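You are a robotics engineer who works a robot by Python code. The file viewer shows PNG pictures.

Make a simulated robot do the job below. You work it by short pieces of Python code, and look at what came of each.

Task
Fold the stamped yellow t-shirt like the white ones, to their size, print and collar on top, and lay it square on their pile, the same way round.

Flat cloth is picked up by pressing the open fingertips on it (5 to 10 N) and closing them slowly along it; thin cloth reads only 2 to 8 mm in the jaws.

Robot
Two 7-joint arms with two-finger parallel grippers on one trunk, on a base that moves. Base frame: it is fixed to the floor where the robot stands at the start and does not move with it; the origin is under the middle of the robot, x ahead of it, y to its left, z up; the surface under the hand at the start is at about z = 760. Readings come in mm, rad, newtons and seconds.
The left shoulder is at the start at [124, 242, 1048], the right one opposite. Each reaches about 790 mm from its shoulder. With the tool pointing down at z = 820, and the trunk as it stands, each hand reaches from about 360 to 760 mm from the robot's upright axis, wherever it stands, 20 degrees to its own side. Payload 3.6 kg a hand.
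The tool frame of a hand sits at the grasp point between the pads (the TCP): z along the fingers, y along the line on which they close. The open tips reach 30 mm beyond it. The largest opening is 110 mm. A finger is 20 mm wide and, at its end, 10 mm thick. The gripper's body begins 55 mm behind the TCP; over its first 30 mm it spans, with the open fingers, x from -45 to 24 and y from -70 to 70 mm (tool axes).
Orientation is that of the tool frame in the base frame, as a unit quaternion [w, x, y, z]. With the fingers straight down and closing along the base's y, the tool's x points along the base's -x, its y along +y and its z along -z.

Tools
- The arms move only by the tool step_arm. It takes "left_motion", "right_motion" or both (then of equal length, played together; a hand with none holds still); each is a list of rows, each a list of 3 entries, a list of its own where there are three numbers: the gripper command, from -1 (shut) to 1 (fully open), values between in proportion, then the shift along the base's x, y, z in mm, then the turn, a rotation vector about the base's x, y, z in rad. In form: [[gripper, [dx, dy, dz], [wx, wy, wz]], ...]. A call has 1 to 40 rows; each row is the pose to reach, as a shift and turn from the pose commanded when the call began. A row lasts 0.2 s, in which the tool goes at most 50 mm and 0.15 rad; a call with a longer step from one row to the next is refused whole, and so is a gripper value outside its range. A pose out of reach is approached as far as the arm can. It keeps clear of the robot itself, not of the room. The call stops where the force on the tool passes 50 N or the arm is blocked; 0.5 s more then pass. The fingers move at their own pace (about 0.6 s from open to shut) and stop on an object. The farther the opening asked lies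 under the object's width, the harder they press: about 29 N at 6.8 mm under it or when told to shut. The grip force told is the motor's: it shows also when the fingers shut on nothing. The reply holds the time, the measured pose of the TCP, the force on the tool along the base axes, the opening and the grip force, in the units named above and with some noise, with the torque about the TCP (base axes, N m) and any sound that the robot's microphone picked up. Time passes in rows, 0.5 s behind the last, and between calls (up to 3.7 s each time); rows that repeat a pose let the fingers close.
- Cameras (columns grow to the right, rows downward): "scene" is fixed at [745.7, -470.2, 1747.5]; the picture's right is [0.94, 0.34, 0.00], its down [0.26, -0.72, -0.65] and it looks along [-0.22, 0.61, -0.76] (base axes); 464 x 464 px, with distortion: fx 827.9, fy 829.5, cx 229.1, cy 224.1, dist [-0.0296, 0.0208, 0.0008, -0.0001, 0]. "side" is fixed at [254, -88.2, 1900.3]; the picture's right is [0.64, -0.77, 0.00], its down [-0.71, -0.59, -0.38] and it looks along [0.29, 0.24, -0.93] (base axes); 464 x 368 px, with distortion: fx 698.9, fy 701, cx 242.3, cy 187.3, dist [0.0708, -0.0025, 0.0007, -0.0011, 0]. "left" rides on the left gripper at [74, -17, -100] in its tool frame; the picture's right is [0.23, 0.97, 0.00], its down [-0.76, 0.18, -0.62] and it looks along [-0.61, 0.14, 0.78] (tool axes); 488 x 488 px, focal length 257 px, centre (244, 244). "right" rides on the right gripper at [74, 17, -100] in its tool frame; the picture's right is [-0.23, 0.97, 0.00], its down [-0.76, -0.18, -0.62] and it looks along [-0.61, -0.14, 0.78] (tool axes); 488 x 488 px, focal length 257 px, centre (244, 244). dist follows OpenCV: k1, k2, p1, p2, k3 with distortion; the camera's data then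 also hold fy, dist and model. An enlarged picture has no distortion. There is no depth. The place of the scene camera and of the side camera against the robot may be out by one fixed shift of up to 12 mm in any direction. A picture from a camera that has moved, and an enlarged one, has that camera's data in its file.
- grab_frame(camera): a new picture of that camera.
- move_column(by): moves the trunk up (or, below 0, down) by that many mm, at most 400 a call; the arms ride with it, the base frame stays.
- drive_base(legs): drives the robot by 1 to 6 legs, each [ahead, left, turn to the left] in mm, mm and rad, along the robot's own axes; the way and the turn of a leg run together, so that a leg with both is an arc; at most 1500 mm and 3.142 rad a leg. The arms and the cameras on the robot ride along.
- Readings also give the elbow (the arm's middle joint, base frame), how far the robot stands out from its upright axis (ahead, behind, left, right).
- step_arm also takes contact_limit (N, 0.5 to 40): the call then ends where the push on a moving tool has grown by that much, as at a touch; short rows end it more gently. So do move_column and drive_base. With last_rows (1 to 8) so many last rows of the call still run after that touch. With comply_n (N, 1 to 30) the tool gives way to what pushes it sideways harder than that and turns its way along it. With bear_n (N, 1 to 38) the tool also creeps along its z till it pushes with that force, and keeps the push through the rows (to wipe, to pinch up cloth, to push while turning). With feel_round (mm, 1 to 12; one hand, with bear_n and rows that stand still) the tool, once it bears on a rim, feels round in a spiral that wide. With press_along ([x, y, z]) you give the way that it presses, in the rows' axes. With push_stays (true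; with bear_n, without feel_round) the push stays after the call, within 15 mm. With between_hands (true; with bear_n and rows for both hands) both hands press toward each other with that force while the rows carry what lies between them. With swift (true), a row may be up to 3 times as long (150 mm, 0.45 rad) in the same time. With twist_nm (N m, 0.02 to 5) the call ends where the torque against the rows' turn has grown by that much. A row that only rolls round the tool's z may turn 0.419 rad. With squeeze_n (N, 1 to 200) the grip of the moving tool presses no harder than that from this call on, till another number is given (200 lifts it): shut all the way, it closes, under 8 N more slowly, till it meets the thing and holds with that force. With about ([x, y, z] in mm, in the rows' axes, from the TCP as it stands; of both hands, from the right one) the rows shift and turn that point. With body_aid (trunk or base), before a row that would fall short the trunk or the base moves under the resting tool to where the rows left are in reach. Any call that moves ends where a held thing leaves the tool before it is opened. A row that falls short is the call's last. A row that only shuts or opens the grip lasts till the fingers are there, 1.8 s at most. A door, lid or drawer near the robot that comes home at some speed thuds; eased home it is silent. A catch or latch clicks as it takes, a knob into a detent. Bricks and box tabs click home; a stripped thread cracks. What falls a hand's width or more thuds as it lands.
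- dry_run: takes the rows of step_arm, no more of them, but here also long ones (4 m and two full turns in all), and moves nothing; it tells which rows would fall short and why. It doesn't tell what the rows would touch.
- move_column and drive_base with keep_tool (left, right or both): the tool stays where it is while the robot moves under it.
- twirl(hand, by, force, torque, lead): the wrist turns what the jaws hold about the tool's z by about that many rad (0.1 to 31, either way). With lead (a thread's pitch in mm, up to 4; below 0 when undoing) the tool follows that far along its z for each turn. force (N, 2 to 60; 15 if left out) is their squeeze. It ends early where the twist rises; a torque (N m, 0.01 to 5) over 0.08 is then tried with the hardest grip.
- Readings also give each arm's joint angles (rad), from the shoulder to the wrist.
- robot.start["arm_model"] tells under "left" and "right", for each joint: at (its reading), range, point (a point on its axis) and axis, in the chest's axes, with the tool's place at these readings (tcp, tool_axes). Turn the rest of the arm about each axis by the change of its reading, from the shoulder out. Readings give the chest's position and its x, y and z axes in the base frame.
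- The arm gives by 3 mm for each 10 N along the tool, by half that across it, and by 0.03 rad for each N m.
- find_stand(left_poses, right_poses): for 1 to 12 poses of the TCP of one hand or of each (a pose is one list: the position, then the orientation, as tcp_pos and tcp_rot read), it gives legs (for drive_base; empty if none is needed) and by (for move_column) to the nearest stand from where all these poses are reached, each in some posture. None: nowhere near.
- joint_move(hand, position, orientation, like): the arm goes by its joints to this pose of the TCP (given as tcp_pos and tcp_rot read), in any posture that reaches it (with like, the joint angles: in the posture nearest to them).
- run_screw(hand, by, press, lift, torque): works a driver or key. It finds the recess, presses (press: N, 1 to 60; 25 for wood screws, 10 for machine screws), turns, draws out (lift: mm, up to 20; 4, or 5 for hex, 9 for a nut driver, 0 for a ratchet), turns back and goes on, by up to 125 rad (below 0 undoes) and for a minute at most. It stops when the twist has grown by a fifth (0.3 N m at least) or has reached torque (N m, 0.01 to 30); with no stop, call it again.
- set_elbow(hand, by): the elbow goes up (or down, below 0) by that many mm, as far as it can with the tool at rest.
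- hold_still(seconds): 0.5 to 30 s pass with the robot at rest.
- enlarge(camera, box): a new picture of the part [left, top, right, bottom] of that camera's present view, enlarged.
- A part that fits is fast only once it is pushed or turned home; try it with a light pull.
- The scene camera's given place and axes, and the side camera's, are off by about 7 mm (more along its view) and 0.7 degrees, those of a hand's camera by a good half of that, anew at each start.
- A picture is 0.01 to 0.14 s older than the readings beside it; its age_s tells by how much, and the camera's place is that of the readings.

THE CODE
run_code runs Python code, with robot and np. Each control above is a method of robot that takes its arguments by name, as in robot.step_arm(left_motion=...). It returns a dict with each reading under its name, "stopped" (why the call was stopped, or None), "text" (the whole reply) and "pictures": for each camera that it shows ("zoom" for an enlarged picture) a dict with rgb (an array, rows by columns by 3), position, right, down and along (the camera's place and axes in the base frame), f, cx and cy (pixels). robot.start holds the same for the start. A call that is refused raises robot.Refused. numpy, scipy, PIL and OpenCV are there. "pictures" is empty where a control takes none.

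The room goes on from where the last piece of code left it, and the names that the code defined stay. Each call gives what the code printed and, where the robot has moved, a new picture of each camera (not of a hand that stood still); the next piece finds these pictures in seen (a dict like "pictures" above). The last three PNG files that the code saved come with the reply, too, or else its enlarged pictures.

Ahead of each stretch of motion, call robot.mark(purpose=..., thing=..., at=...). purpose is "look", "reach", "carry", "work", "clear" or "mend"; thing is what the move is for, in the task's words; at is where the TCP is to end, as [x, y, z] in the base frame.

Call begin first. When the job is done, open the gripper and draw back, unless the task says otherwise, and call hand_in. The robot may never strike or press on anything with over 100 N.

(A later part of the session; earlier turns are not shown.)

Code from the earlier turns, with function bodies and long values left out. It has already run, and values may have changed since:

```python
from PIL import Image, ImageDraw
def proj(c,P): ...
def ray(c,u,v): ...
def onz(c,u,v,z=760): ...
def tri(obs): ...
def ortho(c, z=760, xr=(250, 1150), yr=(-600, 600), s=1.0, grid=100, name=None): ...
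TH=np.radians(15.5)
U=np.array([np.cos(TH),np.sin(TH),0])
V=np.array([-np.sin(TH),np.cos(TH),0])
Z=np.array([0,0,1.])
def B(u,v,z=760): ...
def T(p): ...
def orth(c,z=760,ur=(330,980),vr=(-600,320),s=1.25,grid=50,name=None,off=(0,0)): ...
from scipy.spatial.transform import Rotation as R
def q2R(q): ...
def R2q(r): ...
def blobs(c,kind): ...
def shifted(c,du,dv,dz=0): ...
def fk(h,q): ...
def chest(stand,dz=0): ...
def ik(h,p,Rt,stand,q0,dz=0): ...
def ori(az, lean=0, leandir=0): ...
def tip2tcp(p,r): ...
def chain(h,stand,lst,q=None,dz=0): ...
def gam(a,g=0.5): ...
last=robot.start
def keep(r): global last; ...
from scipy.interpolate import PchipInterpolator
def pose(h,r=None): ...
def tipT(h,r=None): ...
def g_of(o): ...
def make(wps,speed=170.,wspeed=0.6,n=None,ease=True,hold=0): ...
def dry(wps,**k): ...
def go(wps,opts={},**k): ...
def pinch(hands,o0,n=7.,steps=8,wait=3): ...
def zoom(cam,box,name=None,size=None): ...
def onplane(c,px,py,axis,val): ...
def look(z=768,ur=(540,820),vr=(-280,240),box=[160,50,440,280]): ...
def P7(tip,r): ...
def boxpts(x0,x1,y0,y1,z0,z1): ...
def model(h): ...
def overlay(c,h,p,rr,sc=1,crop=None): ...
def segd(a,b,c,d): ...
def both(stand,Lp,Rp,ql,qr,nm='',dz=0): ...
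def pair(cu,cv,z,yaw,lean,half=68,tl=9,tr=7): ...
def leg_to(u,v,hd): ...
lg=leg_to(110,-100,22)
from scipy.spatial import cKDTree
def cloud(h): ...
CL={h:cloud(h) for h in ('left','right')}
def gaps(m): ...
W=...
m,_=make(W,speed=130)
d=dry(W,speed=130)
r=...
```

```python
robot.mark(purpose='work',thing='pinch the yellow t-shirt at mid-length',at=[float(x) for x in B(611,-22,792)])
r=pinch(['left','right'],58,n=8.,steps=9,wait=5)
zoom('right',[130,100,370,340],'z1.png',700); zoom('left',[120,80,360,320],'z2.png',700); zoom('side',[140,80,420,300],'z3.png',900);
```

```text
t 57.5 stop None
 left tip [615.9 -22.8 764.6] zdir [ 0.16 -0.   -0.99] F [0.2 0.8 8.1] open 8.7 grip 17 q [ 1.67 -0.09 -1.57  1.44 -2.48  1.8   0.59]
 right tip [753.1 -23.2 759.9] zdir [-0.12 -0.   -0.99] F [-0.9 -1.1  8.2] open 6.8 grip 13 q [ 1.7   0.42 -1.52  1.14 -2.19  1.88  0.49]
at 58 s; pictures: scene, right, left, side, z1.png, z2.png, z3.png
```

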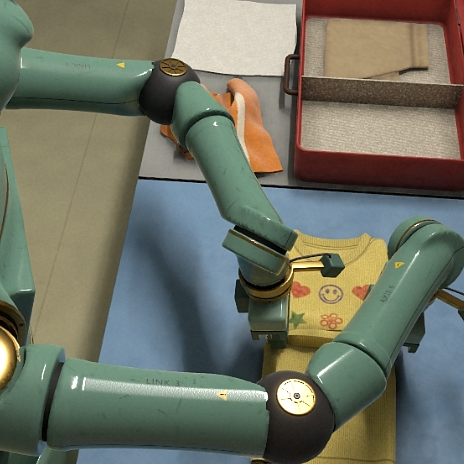

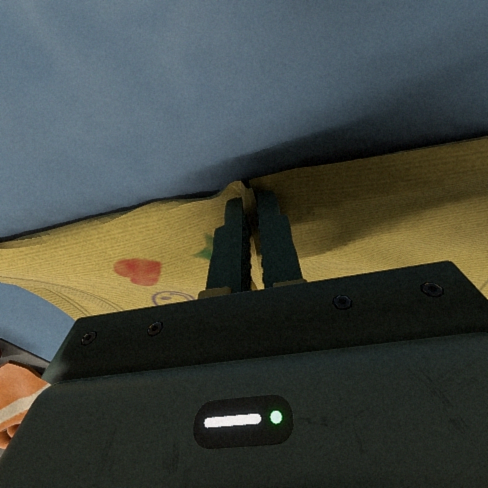

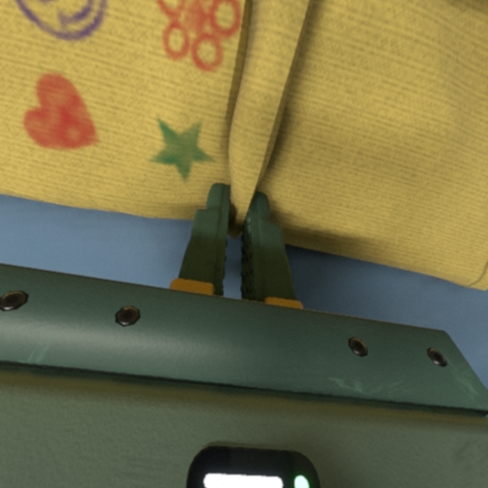

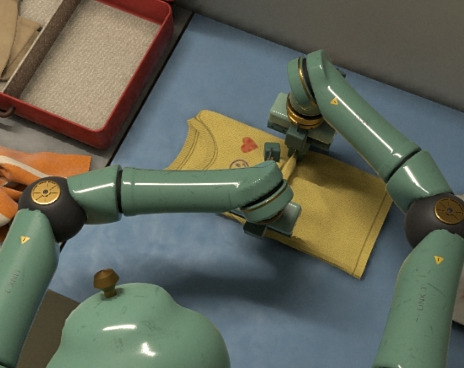

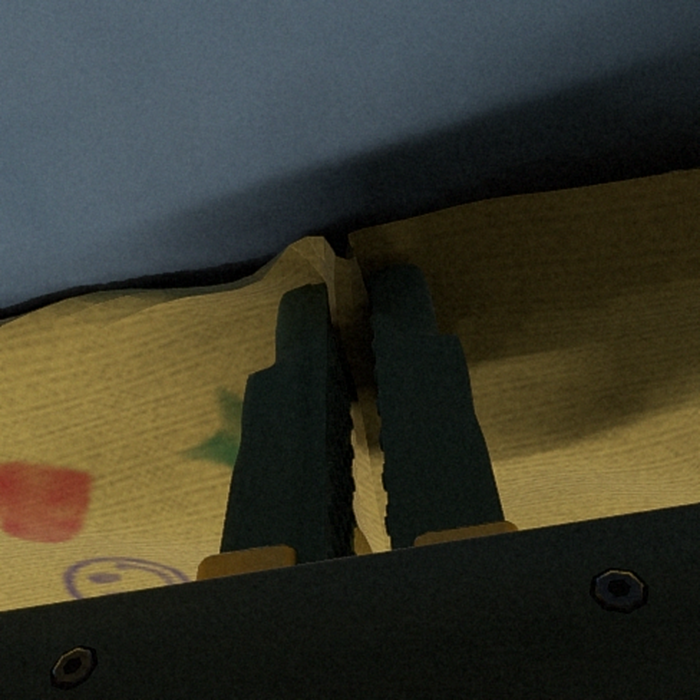

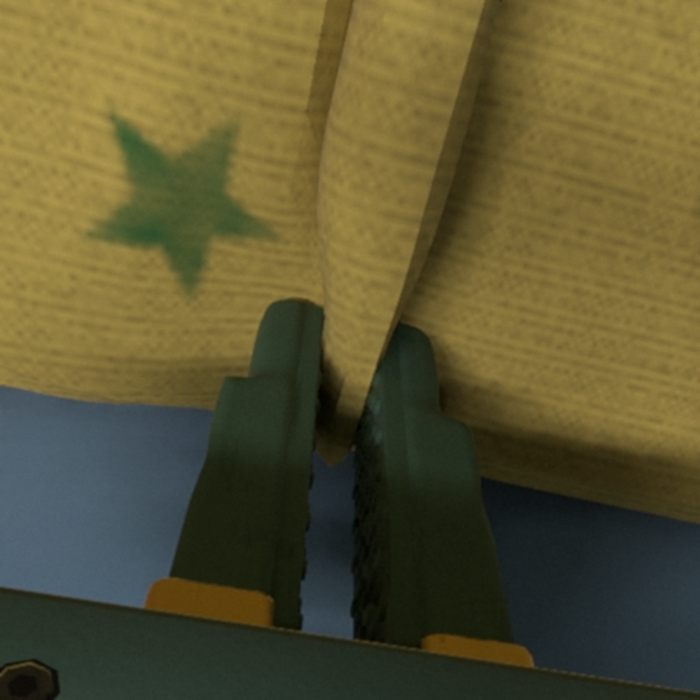

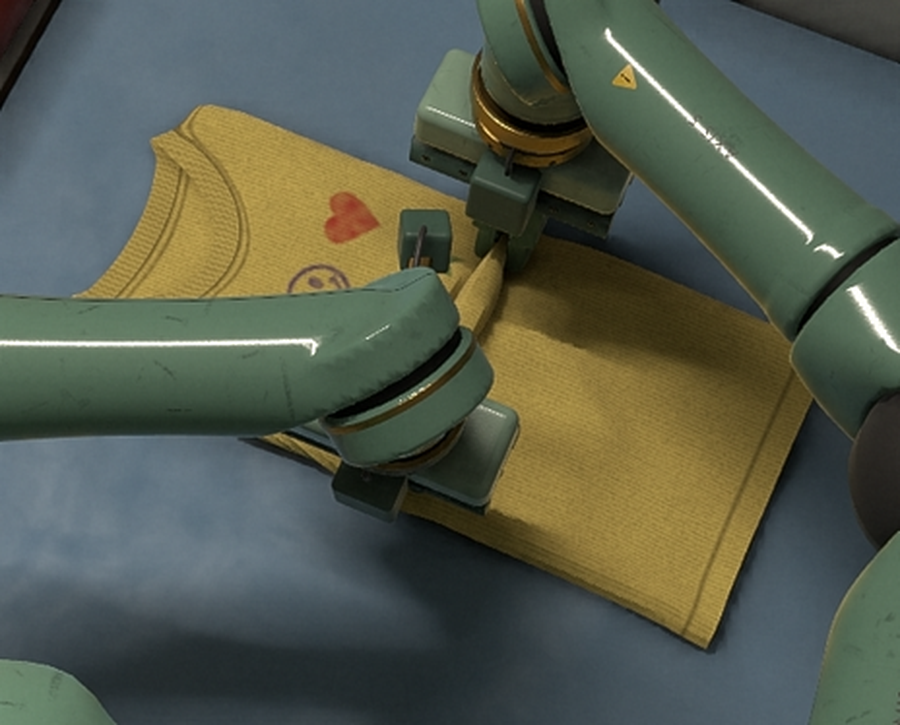

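```python
REF={h:(B(*tipT(h)),pose(h)[1]) for h in ('left','right')}
C0=(REF['left'][0]+REF['right'][0])/2
def pairpose(s):
    cu,cv,z,yaw,lean=s; Rz=R.from_euler('z',np.radians(yaw)); col=Rz.apply(V)
    Rt=R.from_rotvec(np.cross(-Z,col)*np.radians(lean))*Rz
    return {h:(B(cu,cv,z)+Rt.apply(REF[h][0]-C0),Rt*REF[h][1]) for h in REF}
def pairnow():
    c=T((B(*tipT('left'))+B(*tipT('right')))/2); ys=[];ls=[]
    for h in REF:
        Rt=pose(h)[1]*REF[h][1].inv(); ax=T(Rt.apply(U)); yaw=np.degrees(np.arctan2(ax[1],ax[0])); ys.append(yaw)
        ls.append(np.degrees(np.arcsin(Rt.apply(-Z)@R.from_euler('z',np.radians(yaw)).apply(V))))
    return np.array([*c,np.mean(ys),np.mean(ls)])
def pairmake(states,speed=120.,wspeed=25.,g=0.):
    S=np.array([pairnow()]+[list(s) for s in states],float); d=np.diff(S,axis=0)
    seg=np.maximum(np.linalg.norm(d[:,:3],axis=1)/speed,np.linalg.norm(d[:,3:],axis=1)/wspeed); ts=np.r_[0,np.cumsum(seg)]
    n=int(np.ceil(ts[-1]/.2))+2; w=np.ones(n); w[0]=w[-1]=.35; w[1]=w[-2]=.75; s=np.minimum(np.cumsum(w)/w.sum()*ts[-1],ts[-1])
    X=PchipInterpolator(ts,S)(s); m={'left_motion':[],'right_motion':[]}
    for x in X:
        for h,(tp,rr) in pairpose(x).items():
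            p0,r0=pose(h); m[h+'_motion'].append([g_of(g),[float(a) for a in tip2tcp(tp,rr)-p0],[float(a) for a in (rr*r0.inv()).as_rotvec()]])
    return m
def pp(s): d=pairpose(s); return (T(d['left'][0]),d['left'][1]),(T(d['right'][0]),d['right'][1])
print(pairnow())
st=(105,-101,21.7)
for st2 in [(100,-235,-8),(90,-260,-6)]:
    ql=np.array(last['left_joint angles']); qr=np.array(last['right_joint angles'])
    for s in [(684,-23,880,0,0),(684,-20,975,-5,3),(715,20,1020,-35,10),(735,55,1030,-58,16)]: ql,qr=both(st,*pp(s),ql,qr,str(s))
    for s in [(820,-383,1010,-88,25),(790,-383,960,-88,25),(700,-383,880,-88,28),(604,-383,805,-88,30)]: ql,qr=both(st2,*pp(s),ql,qr,str(s))
m=pairmake([(684,-23,880,0,0),(684,-20,975,-5,3),(715,20,1020,-35,10),(735,55,1030,-58,16)])
print(len(m['left_motion']),robot.dry_run(**m)['text'],gaps(m))
```

```text
[ 6.84461275e+02 -2.30189076e+01  7.62251106e+02 -6.99418167e-16
  0.00000000e+00]
(684, -23, 880, 0, 0) (105, -101, 21.7) err 0 0 L [ 1.91 -0.1  -1.45  1.43 -2.34  1.98  0.49] R [ 1.95  0.42 -1.55  1.14 -2.14  2.11  0.38] d [167. 164. 198.]
(684, -20, 975, -5, 3) (105, -101, 21.7) err 0 0 L [ 2.14 -0.12 -1.41  1.33 -2.23  2.12  0.26] R [ 2.12  0.42 -1.54  1.08 -2.11  2.26  0.35] d [173. 167. 198.]
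(715, 20, 1020, -35, 10) (105, -101, 21.7) err 0 0 L [ 2.25 -0.   -1.48  1.21 -2.14  2.05 -0.46] R [ 2.11  0.47 -1.37  1.1  -2.18  2.2   0.9 ] d [199. 195. 198.]
(735, 55, 1030, -58, 16) (105, -101, 21.7) err 0 0 L [ 2.24  0.08 -1.5   1.13 -2.1   1.92 -0.96] R [ 2.06  0.49 -1.24  1.28 -2.33  2.14  1.44] d [199. 196. 198.]
(820, -383, 1010, -88, 25) (100, -235, -8) err 0 0 L [ 2.16  0.07 -1.54  0.92 -2.17  1.72 -1.09] R [ 2.    0.25 -1.2   0.9  -2.39  1.84  1.41] d [199. 196. 198.]
(790, -383, 960, -88, 25) (100, -235, -8) err 0 0 L [ 2.08  0.18 -1.55  1.21 -2.25  1.68 -0.88] R [ 1.86  0.39 -1.19  1.23 -2.43  1.82  1.58] d [199. 196. 198.]
(700, -383, 880, -88, 28) (100, -235, -8) err 0 0 L [ 1.96  0.29 -1.6   1.73 -2.49  1.7  -0.47] R [ 1.61  0.65 -1.16  1.82 -2.57  1.77  1.9 ] d [199. 196. 198.]
(604, -383, 805, -88, 30) (100, -235, -8) err 0 0 L [ 1.86  0.25 -1.74  2.05 -2.76  1.81 -0.13] R [ 1.37  0.84 -1.21  2.24 -2.77  1.7   2.15] d [199. 196. 198.]
(684, -23, 880, 0, 0) (105, -101, 21.7) err 0 0 L [ 1.91 -0.1  -1.45  1.43 -2.34  1.98  0.49] R [ 1.95  0.42 -1.55  1.14 -2.14  2.11  0.38] d [167. 164. 198.]
(684, -20, 975, -5, 3) (105, -101, 21.7) err 0 0 L [ 2.14 -0.12 -1.41  1.33 -2.23  2.12  0.26] R [ 2.12  0.42 -1.54  1.08 -2.11  2.26  0.35] d [173. 167. 198.]
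(715, 20, 1020, -35, 10) (105, -101, 21.7) err 0 0 L [ 2.25 -0.   -1.48  1.21 -2.14  2.05 -0.46] R [ 2.11  0.47 -1.37  1.1  -2.18  2.2   0.9 ] d [199. 195. 198.]
(735, 55, 1030, -58, 16) (105, -101, 21.7) err 0 0 L [ 2.24  0.08 -1.5   1.13 -2.1   1.92 -0.96] R [ 2.06  0.49 -1.24  1.28 -2.33  2.14  1.44] d [199. 196. 198.]
(820, -383, 1010, -88, 25) (90, -260, -6) err 0 0 L [ 2.16  0.06 -1.53  0.86 -2.16  1.7  -1.16] R [ 2.    0.24 -1.21  0.88 -2.4   1.84  1.44] d [199. 196. 198.]
(790, -383, 960, -88, 25) (90, -260, -6) err 0 0 L [ 2.08  0.18 -1.54  1.18 -2.23  1.66 -0.94] R [ 1.87  0.38 -1.19  1.21 -2.44  1.82  1.61] d [199. 196. 198.]
(700, -383, 880, -88, 28) (90, -260, -6) err 0 0 L [ 1.95  0.31 -1.59  1.72 -2.48  1.67 -0.52] R [ 1.62  0.63 -1.18  1.81 -2.59  1.78  1.94] d [199. 196. 198.]
(604, -383, 805, -88, 30) (90, -260, -6) err 0 0 L [ 1.84  0.29 -1.73  2.06 -2.76  1.77 -0.19] R [ 1.39  0.81 -1.23  2.23 -2.81  1.73  2.19] d [199. 196. 198.]
22 every row is in reach [31. 31. 31. 31. 31. 31. 31. 31. 31. 31. 31. 31. 31. 31. 31. 31. 31. 31.
 31. 31. 31. 31.]
at 58 s; pictures: scene, side
```

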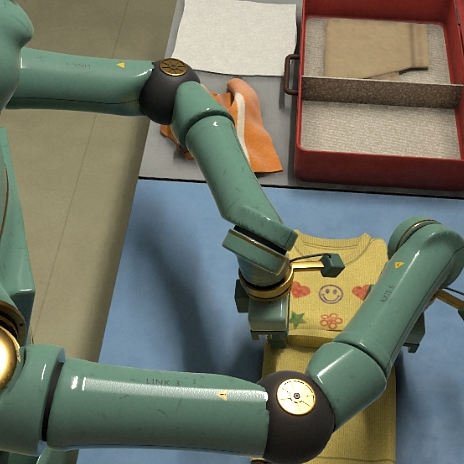

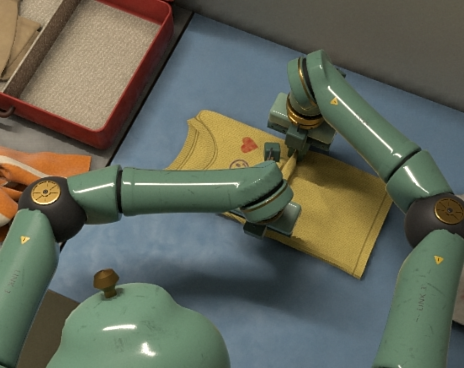

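```python
m=pairmake([(684,-23,880,0,0),(686,-18,980,-5,3),(718,25,1022,-35,10),(740,62,1030,-58,16)],speed=110)
robot.mark(purpose='carry',thing='yellow t-shirt, folded in half, to the pile of white ones',at=[float(x) for x in B(735,60,1059)])
r=keep(robot.step_arm(**m)); print(np.round(pairnow(),1))
```

```text
t 62.7 stop None
 left tip [ 704.5  120.9 1028.2] zdir [ 0.31  0.01 -0.95] F [ 0.1 -0.  -0.2] open 7.2 grip 13 q [ 2.25  0.1  -1.54  1.14 -2.06  1.88 -0.95]
 right tip [ 777.5    3.7 1022.5] zdir [ 0.17  0.25 -0.95] F [-0.1 -0.6 -0.3] open 4.9 grip 29 q [ 2.05  0.48 -1.25  1.28 -2.33  2.11  1.46]
[ 741.    62.3 1025.3  -57.9   16.2]
at 63 s; pictures: scene, right, left, side
```

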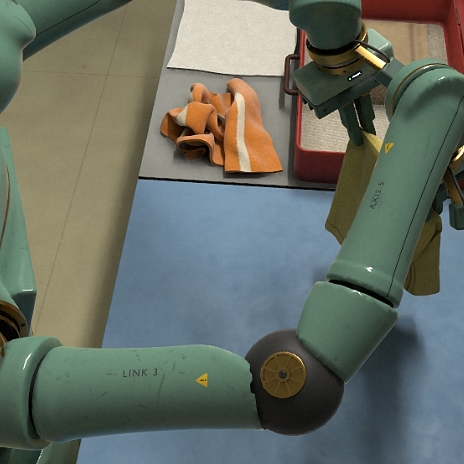

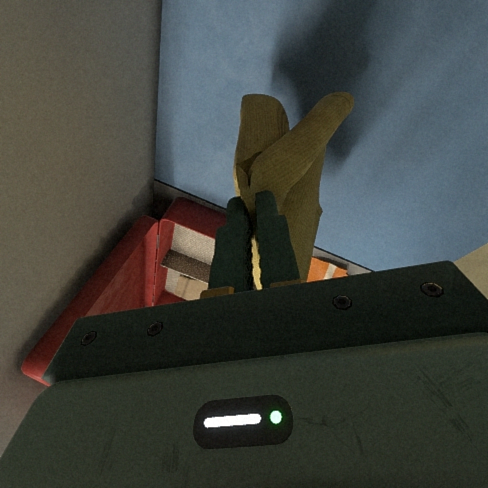

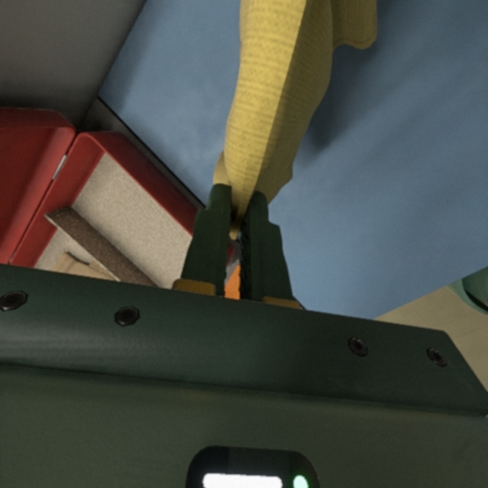

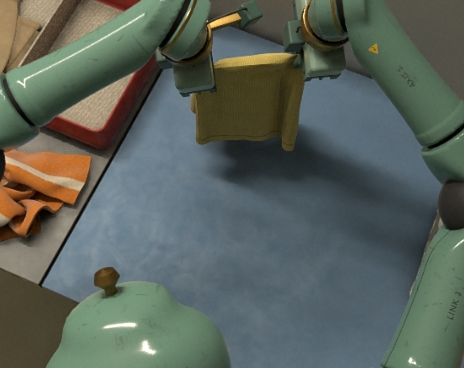

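```python
P6=dict(seen)
def zb_(cam,box,name,size=850,g=.7):
    z=robot.enlarge(camera=cam,box=box)['pictures']['zoom']; im=Image.fromarray(gam(z['rgb'],g)); im.resize((size,int(size*im.height/im.width)),Image.LANCZOS).save(name); return z
a=zb_('right',[190,70,390,300],'z1.png'); b=zb_('side',[170,30,330,170],'z2.png'); c=zb_('scene',[310,110,464,310],'z3.png')
```

```text
at 63 s; pictures: z1.png, z2.png, z3.png
```

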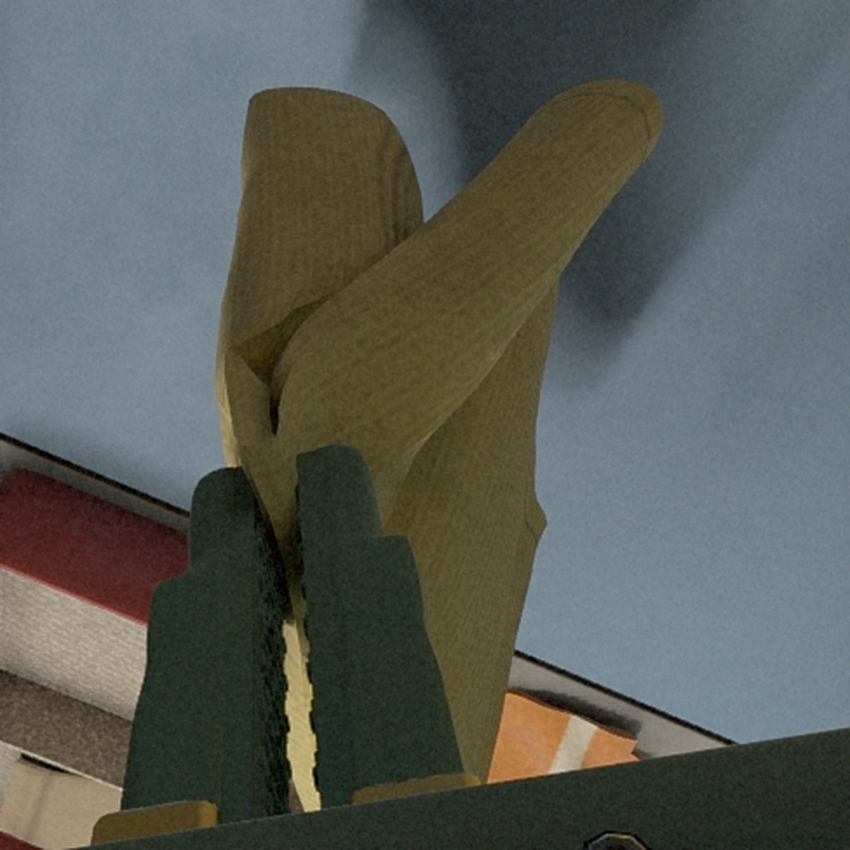

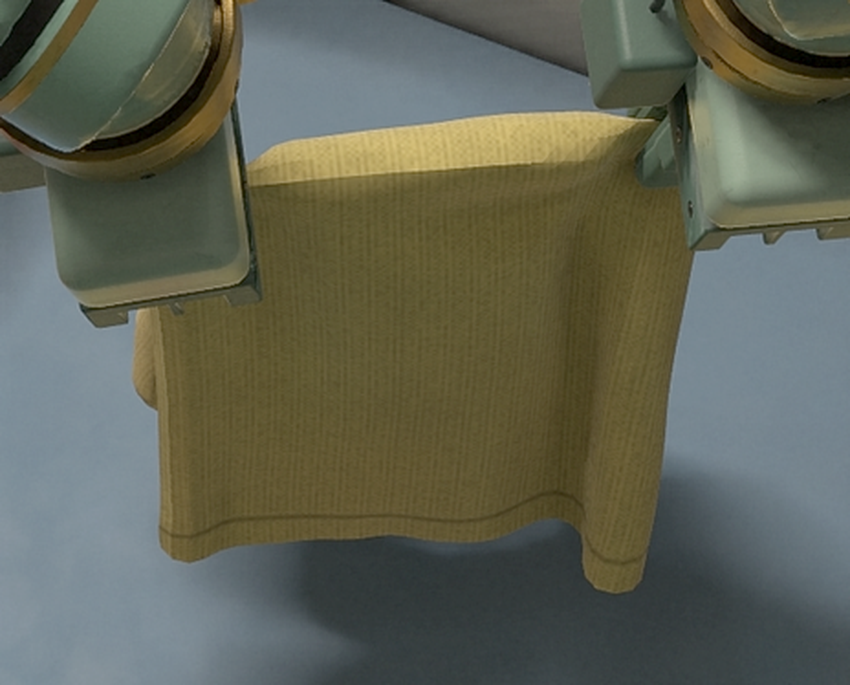

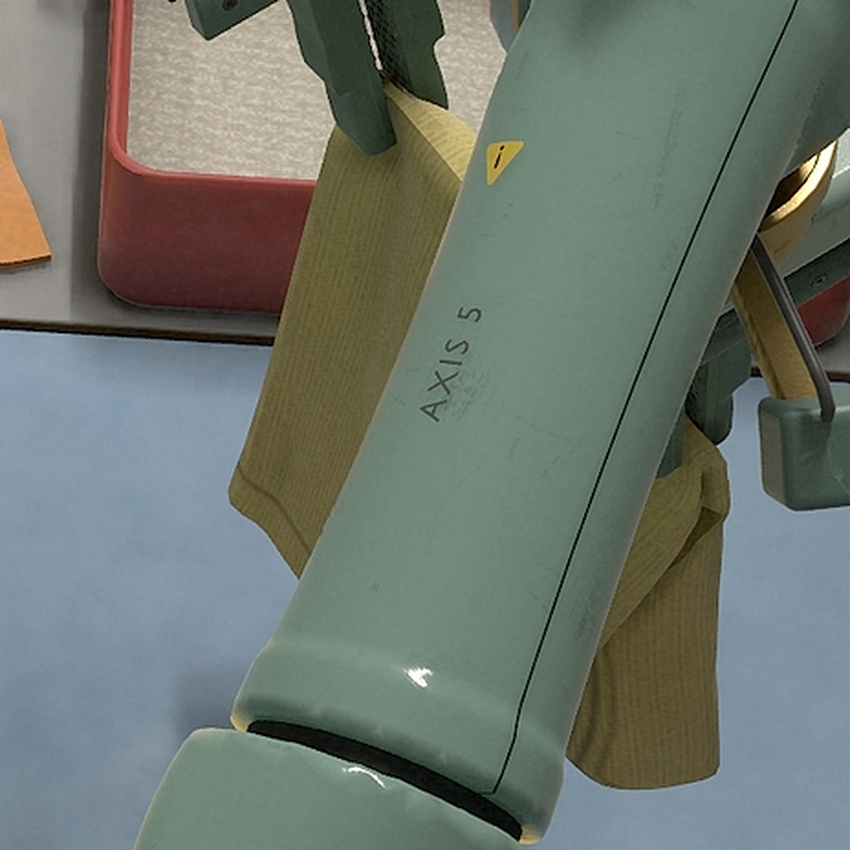

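```python
ka=a['rgb'].shape[1]/850; kb=b['rgb'].shape[1]/850; kc=c['rgb'].shape[1]/850
bs=shifted(b,12,1); S=pairnow(); Rz=R.from_euler('z',np.radians(S[3])); 
def loc(p):
    d=p-B(*S[:3]); return np.round([d@Rz.apply(V),d@Rz.apply(U),d[2]])   # away from robot, to the right, up
for nm,obs in [('right loop',[(a,630*ka,85*ka),(bs,612*kb,592*kb),(P6['left'],362,47)]),('left loop',[(a,545*ka,520*ka),(bs,185*kb,560*kb),(c,235*kc,502*kc)]),('collar half right corner',[(a,255*ka,93*ka),(c,715*kc,778*kc)])]:
    p,e=tri(obs); print(nm,loc(p),e)
zz=loc(tri([(a,630*ka,85*ka),(bs,612*kb,592*kb)])[0])[2]+S[2]
for px in [(160,545),(215,550),(300,538),(400,536),(480,541),(555,519),(582,530),(585,580),(612,592),(643,578)]:
    print(px,loc(B(*onplane(bs,px[0]*kb,px[1]*kb,'z',zz))))
print({h:loc(B(*tipT(h))) for h in REF})
```

```text
right loop [ -54.   57. -203.] [array([-10.4,  -3.2]), array([-4.2, -1.1]), array([6.2, 0.5])]
left loop [ -34.  -83. -180.] [array([-3.4, -0.4]), array([ 2.4, -0.1]), array([-4.3, -1. ])]
collar half right corner [  49.   75. -195.] [array([-4.9, -5.3]), array([-5.6, -2.3])]
(160, 545) [ -20.  -93. -194.]
(215, 550) [ -24.  -74. -194.]
(300, 538) [ -24.  -45. -194.]
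(400, 536) [ -28.  -10. -194.]
(480, 541) [ -34.   17. -194.]
(555, 519) [ -29.   44. -194.]
(582, 530) [ -35.   52. -194.]
(585, 580) [ -54.   50. -194.]
(612, 592) [ -59.   59. -194.]
(643, 578) [ -56.   70. -194.]
{'left': array([  0., -69.,   3.]), 'right': array([-0., 69., -3.])}
at 63 s; pictures: none, as the robot has not moved
```

```python
lg=leg_to(100,-238,-8); print(lg)
robot.mark(purpose='carry',thing='yellow t-shirt to the pile of white ones',at=[float(x) for x in B(722,-410,1054)])
r=keep(robot.drive_base(legs=[lg])); print(T([*r['robot x, y, heading'][:2],0]),np.degrees(r['robot x, y, heading'][2]-TH),np.round(pairnow(),1))
```

```text
[-21.400054187652195, -136.66638299051456, -0.5191003061004253]
t 65.3 stop None
 left tip [ 733.4 -331.8 1028.1] zdir [ 0.28 -0.14 -0.95] F [-0.3 -0.  -0.2] open 7.2 grip 13 q [ 2.25  0.1  -1.54  1.14 -2.06  1.88 -0.95]
 right tip [ 740.3 -469.7 1022.6] zdir [ 0.27  0.14 -0.95] F [-0.4 -0.3 -0.8] open 4.9 grip 29 q [ 2.04  0.48 -1.25  1.27 -2.33  2.11  1.46]
[ 105.82424717 -236.58478123    0.        ] -7.363999309142311 [ 736.8 -400.8 1025.3  -87.2   16.2]
at 66 s; pictures: scene, right, left, side
```

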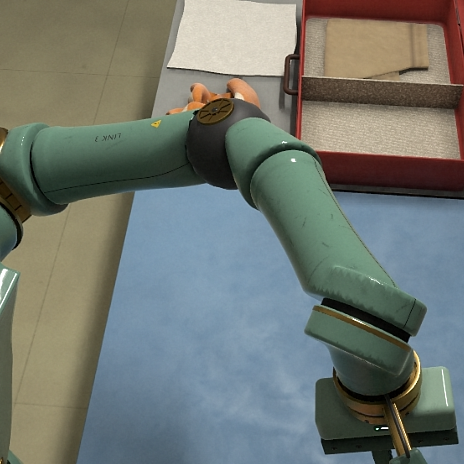

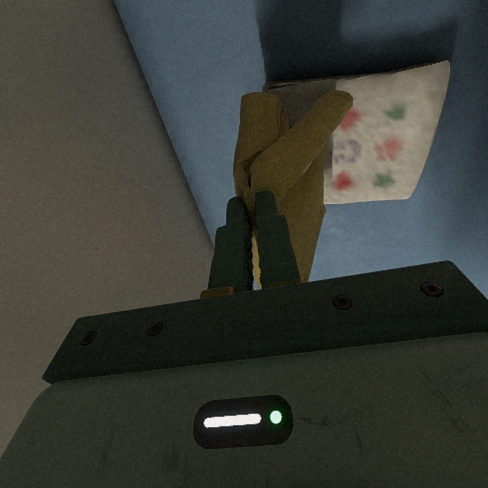

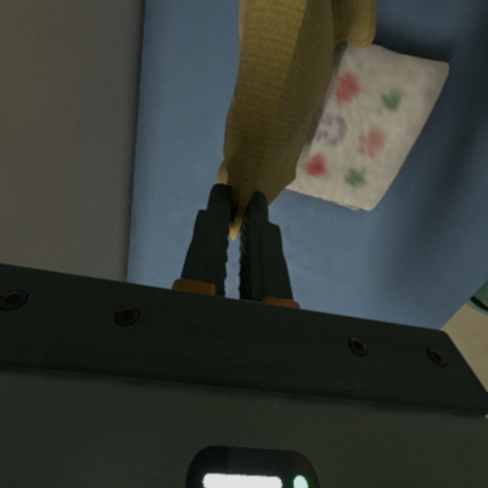

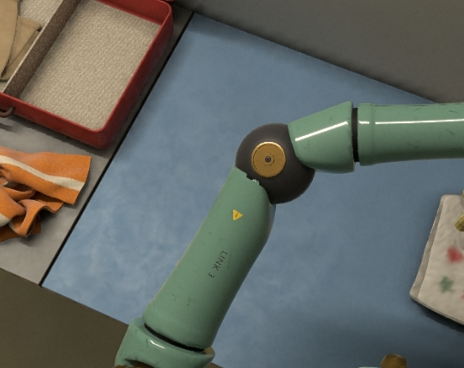

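```python
P7_=dict(seen)
zl=zoom('left',[270,20,470,230]); zr2=zoom('right',[250,40,470,230])
a1=orth(zl,z=788,ur=(540,840),vr=(-520,-240),s=2.3,grid=20);b1=orth(zr2,z=788,ur=(540,840),vr=(-520,-240),s=2.3,grid=20)
Image.fromarray(gam(np.hstack([a1,b1]),.8)).save('pile.png')
print('wall foot',[np.round(T(onz(P7_['right'],*p))) for p in [(113,5),(205,235)]],[np.round(T(onz(P7_['left'],*p))) for p in [(146,5),(128,270)]])
m=pairmake([(815,-404,1018,-87.5,28),(858,-405,995,-87.5,33),(860,-405,972,-87.5,33)],speed=90)
print(len(m['left_motion']),robot.dry_run(**m)['text'])
```

```text
wall foot [array([ 956., -565.,  760.]), array([ 958., -166.,  760.])] [array([ 976., -451.,  760.]), array([975.,   3., 760.])]
11 every row is in reach
at 67 s; pictures: scene, side, pile.png
```

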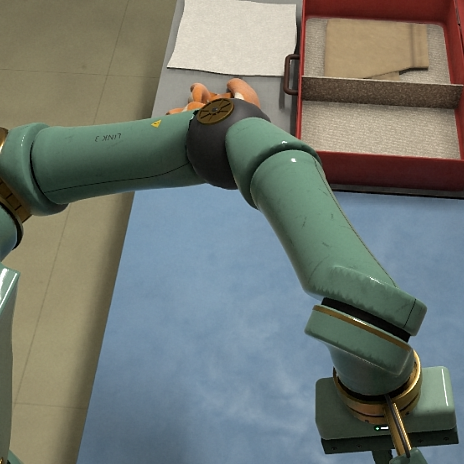

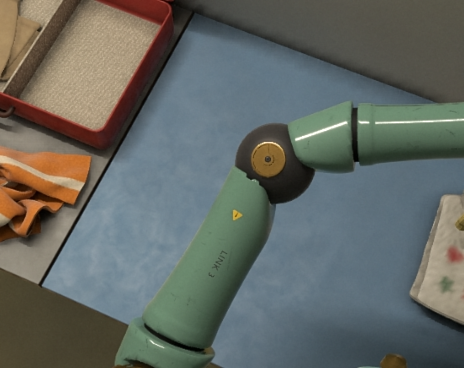

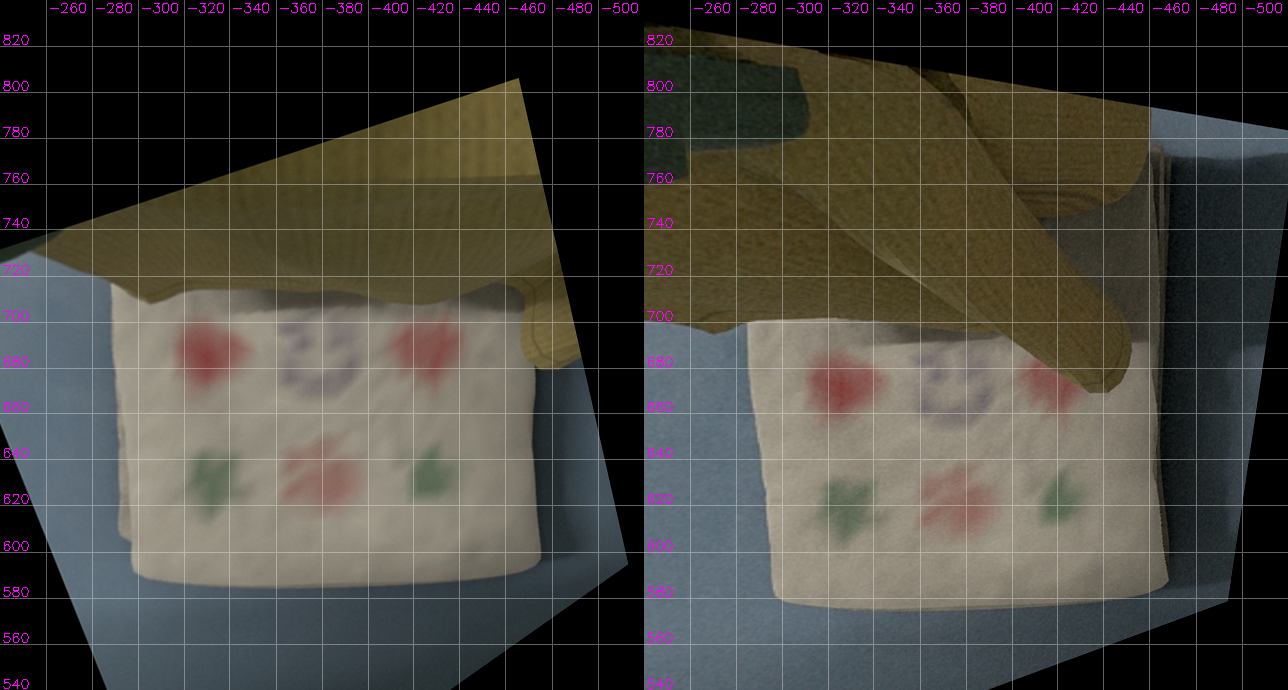

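```python
m=pairmake([(815,-401,1018,-87.5,28),(856,-400,995,-87.5,32),(858,-400,974,-87.5,32)],speed=90)
robot.mark(purpose='carry',thing='yellow t-shirt onto the pile of white ones',at=[float(x) for x in B(842,-400,999)])
r=keep(robot.step_arm(**m)); print(np.round(pairnow(),1))
a=zb_('right',[170,20,450,300],'z1.png'); b=zb_('left',[190,0,470,280],'z2.png')
```

```text
t 70.2 stop None
 left tip [ 853.8 -331.5  976. ] zdir [ 0.52 -0.14 -0.84] F [ 0.1 -0.  -0.2] open 7.2 grip 13 q [ 2.09  0.   -1.6   0.86 -2.21  1.52 -0.99]
 right tip [ 861.4 -468.5  971.5] zdir [ 0.52  0.14 -0.84] F [-0.3 -0.4 -1.3] open 4.9 grip 29 q [ 1.88  0.3  -1.15  0.95 -2.42  1.63  1.47]
[ 857.6 -400.   973.7  -87.4   31.9]
at 71 s; pictures: scene, right, left, side, z1.png, z2.png
```

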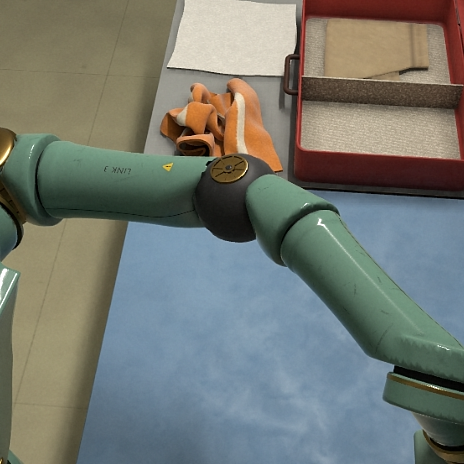

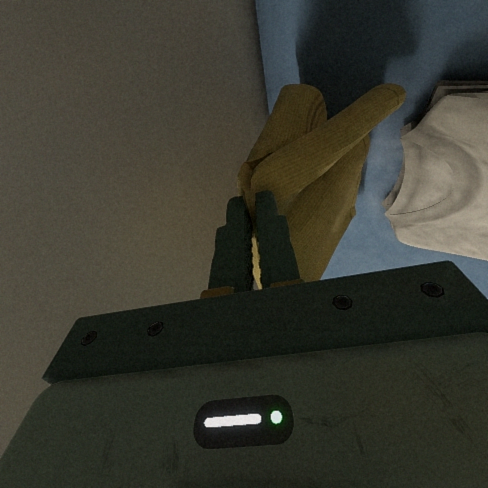

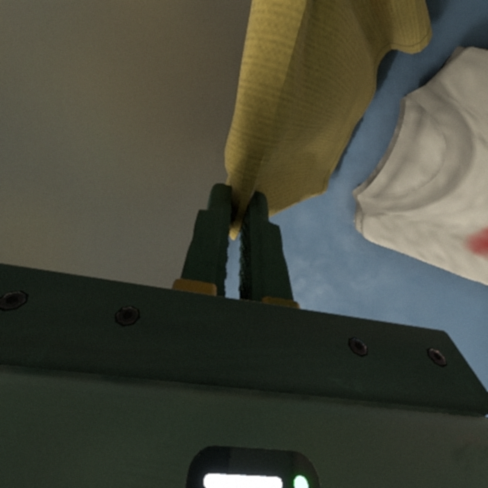

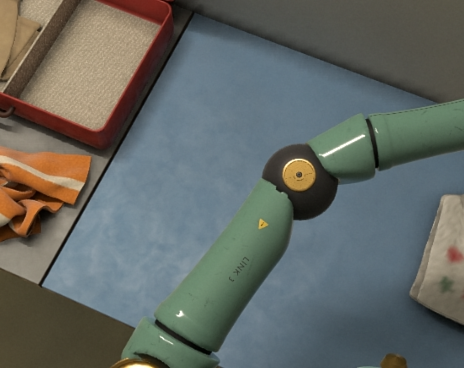

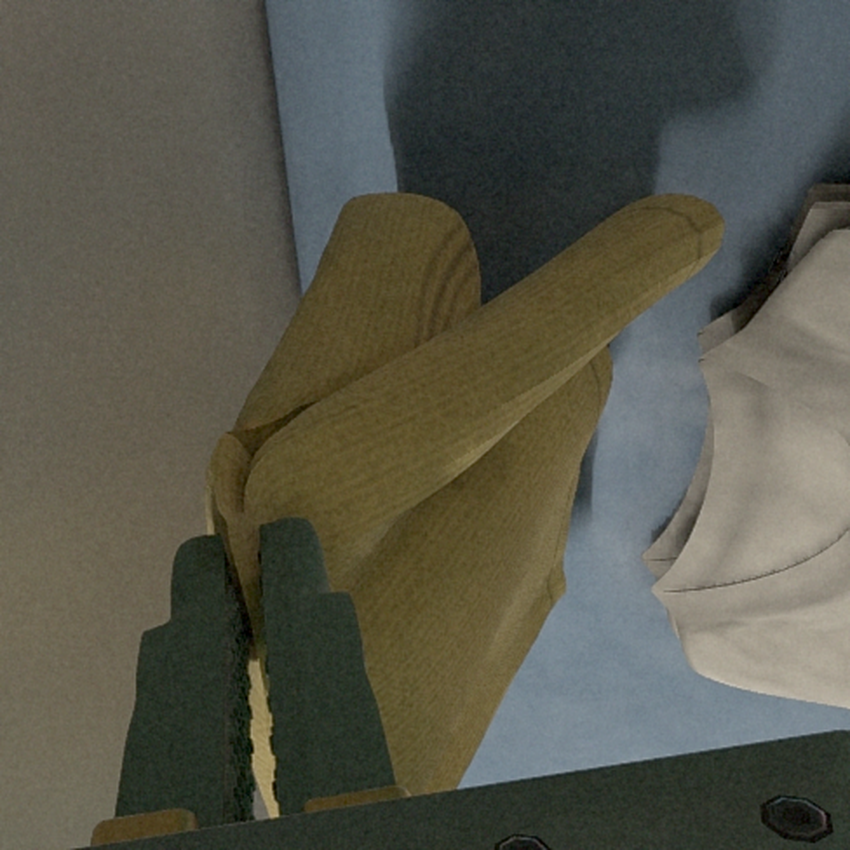

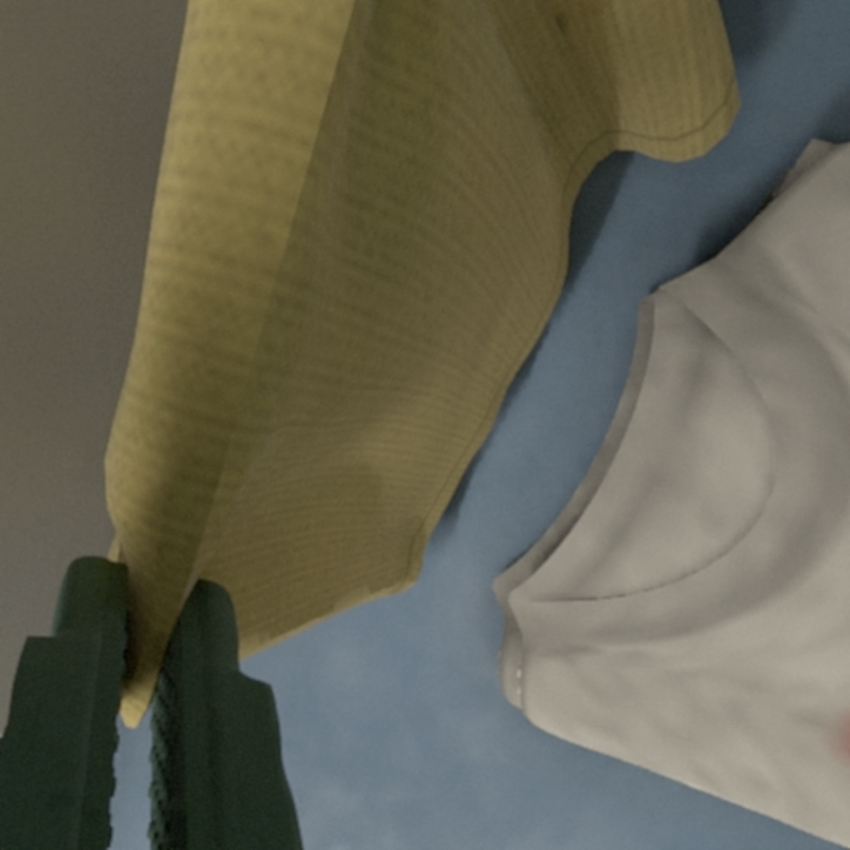

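```python
ka=a['rgb'].shape[1]/850; kb=b['rgb'].shape[1]/850
for nm,pa,pb in [('loop tip',(722,240),(738,110)),('left corner',(563,592),(415,582)),('white collar tip R',(700,360),(657,292)),('white collar tip L',(653,590),(510,597)),('white shoulder L',(697,674),(535,722)),('white shoulder R',(835,230),(838,148))]:
    p,e=tri([(a,pa[0]*ka,pa[1]*ka),(b,pb[0]*kb,pb[1]*kb)]); print(nm,np.round(T(p)),e)
```

```text
loop tip [ 805. -465.  806.] [array([-12.3,   0.1]), array([11.7,  2.5])]
left corner [ 833. -314.  786.] [array([-7.6, -1. ]), array([7.6, 3.1])]
white collar tip R [ 803. -424.  790.] [array([-9.4, -0.6]), array([8.9, 2.5])]
white collar tip L [ 799. -322.  782.] [array([-7.9, -1.4]), array([7.7, 3.1])]
white shoulder L [ 771. -281.  784.] [array([-4. , -1.2]), array([4., 2.])]
white shoulder R [ 779. -464.  797.] [array([-10.6,  -0.1]), array([9.8, 1.8])]
at 71 s; pictures: none, as the robot has not moved
```

```python
m=pairmake([(846,-401,959,-87.5,32),(790,-399,951,-87.5,32),(712,-390,914,-87.5,32)],speed=70)
d=robot.dry_run(**m); print(d['text'])
if 'every row' in d['text']:
    robot.mark(purpose='carry',thing='yellow t-shirt onto the pile of white ones',at=[float(x) for x in B(696,-390,939)])
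    r=keep(robot.step_arm(**m)); print(np.round(pairnow(),1))
    a=zb_('right',[130,0,430,300],'z1.png'); b=zb_('left',[130,0,430,300],'z2.png'); c=zb_('side',[374,170,464,340],'z3.png',600)
```

```text
every row is in reach
t 74.6 stop None
 left tip [ 707.4 -321.1  916.7] zdir [ 0.53 -0.14 -0.84] F [ 0.  -0.3 -0.4] open 7.2 grip 13 q [ 2.08  0.25 -1.66  1.72 -2.44  1.66 -0.42]
 right tip [ 716.3 -458.5  912.4] zdir [ 0.52  0.15 -0.84] F [-0.6 -0.8 -0.7] open 4.9 grip 29 q [ 1.66  0.7  -1.15  1.85 -2.54  1.74  1.9 ]
[ 711.9 -389.8  914.5  -87.5   32.1]
at 75 s; pictures: scene, right, left, side, z1.png, z2.png, z3.png
```

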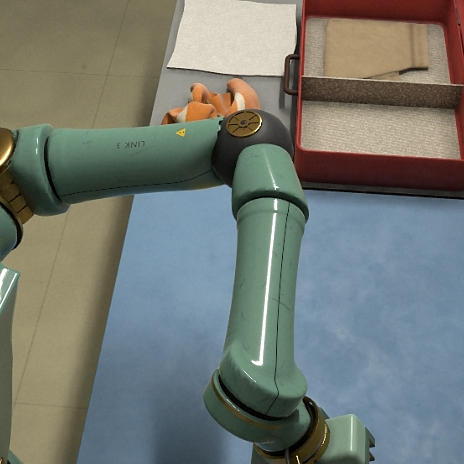

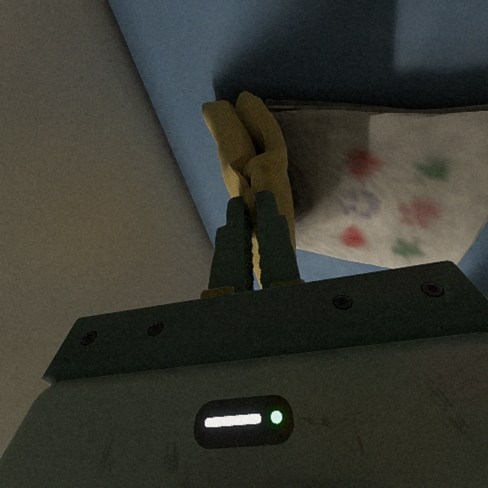

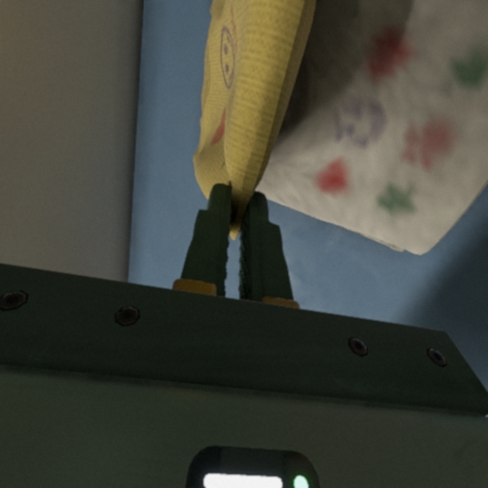

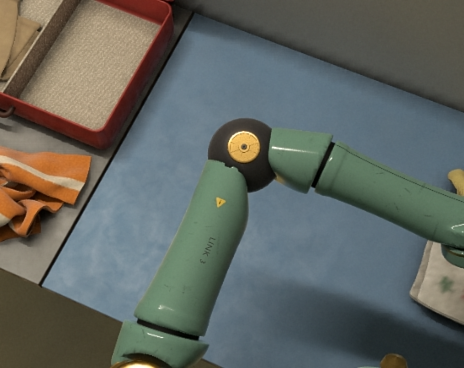

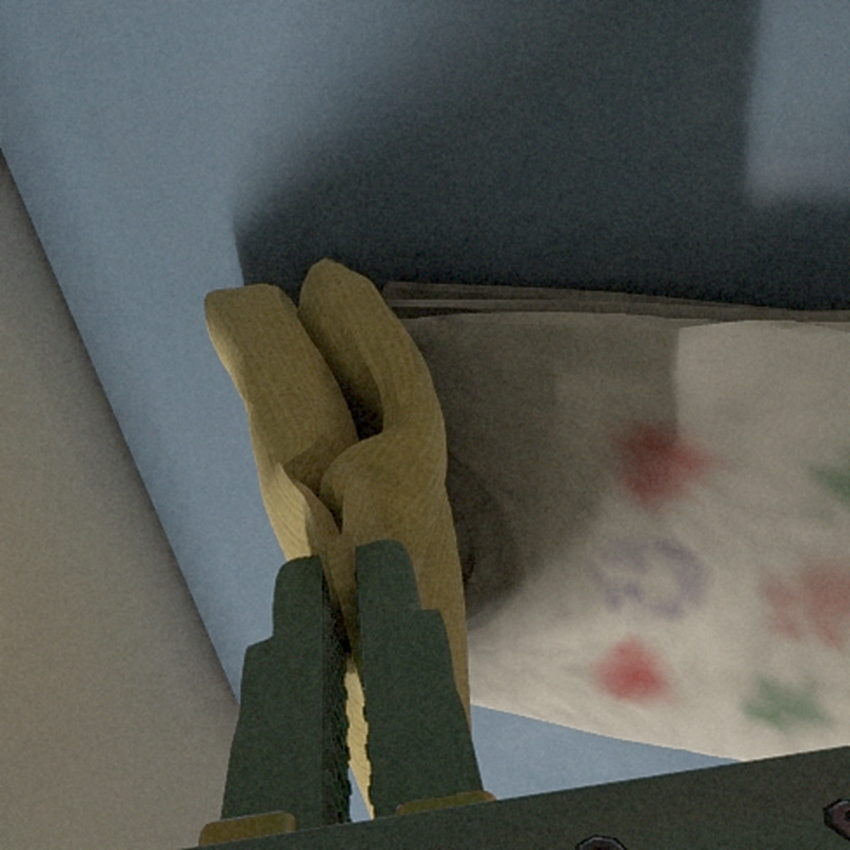

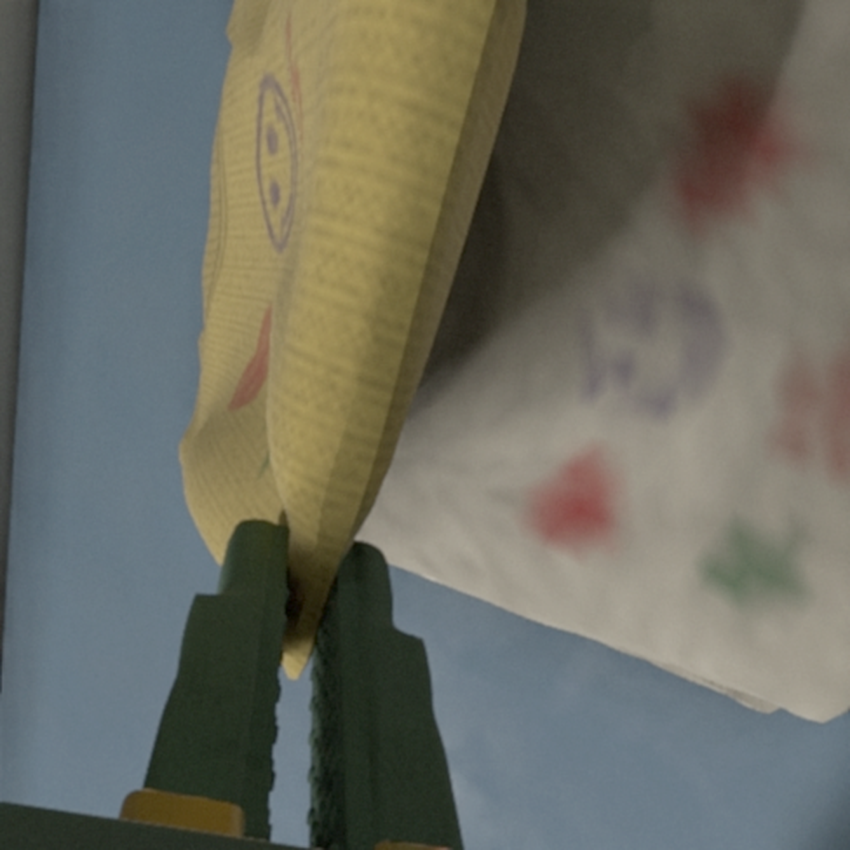

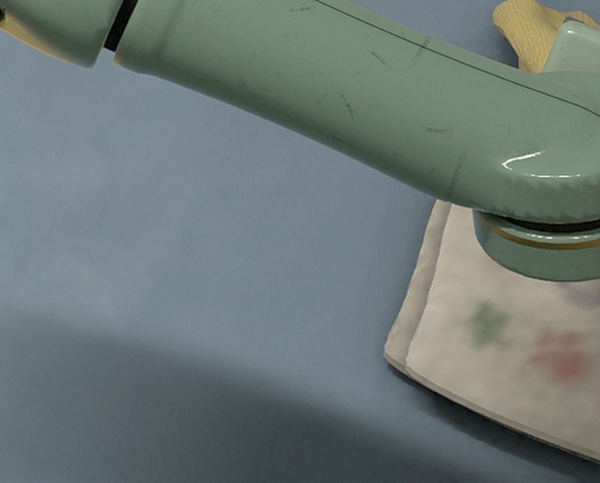

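```python
m=pairmake([(662,-385,868,-87.5,32),(628,-383,827,-87.5,32),(608,-382.5,806,-87.5,32)],speed=65)
d=robot.dry_run(**m); print(d['text'])
if 'every row' in d['text']:
    robot.mark(purpose='carry',thing='yellow t-shirt onto the pile of white ones',at=[float(x) for x in B(592,-382.5,831)])
    r=keep(robot.step_arm(**m)); print(np.round(pairnow(),1))
    pl=robot.grab_frame(camera='left')['pictures']['left']; pr=robot.grab_frame(camera='right')['pictures']['right']
    Image.fromarray(gam(np.hstack([pr['rgb'][:330],pl['rgb'][:330]]),.7)).resize((1600,541),Image.LANCZOS).save('z1.png')
    c=zb_('side',[374,170,464,340],'z3.png',800)
```

```text
every row is in reach
t 78.3 stop None
 left tip [ 604.4 -314.6  810.2] zdir [ 0.53 -0.14 -0.83] F [ 2.8 -0.3  5.1] open 8.4 grip 16 q [ 2.02  0.18 -1.9   2.06 -2.66  1.65  0.08]
 right tip [ 613.8 -450.4  807.2] zdir [ 0.53  0.15 -0.83] F [ 2.7 -0.5  6.6] open 5.3 grip 29 q [ 1.36  0.88 -1.23  2.28 -2.81  1.65  2.19]
[ 609.1 -382.5  808.7  -87.5   32.8]
at 78 s; pictures: scene, right, left, side, z1.png, z3.png
```

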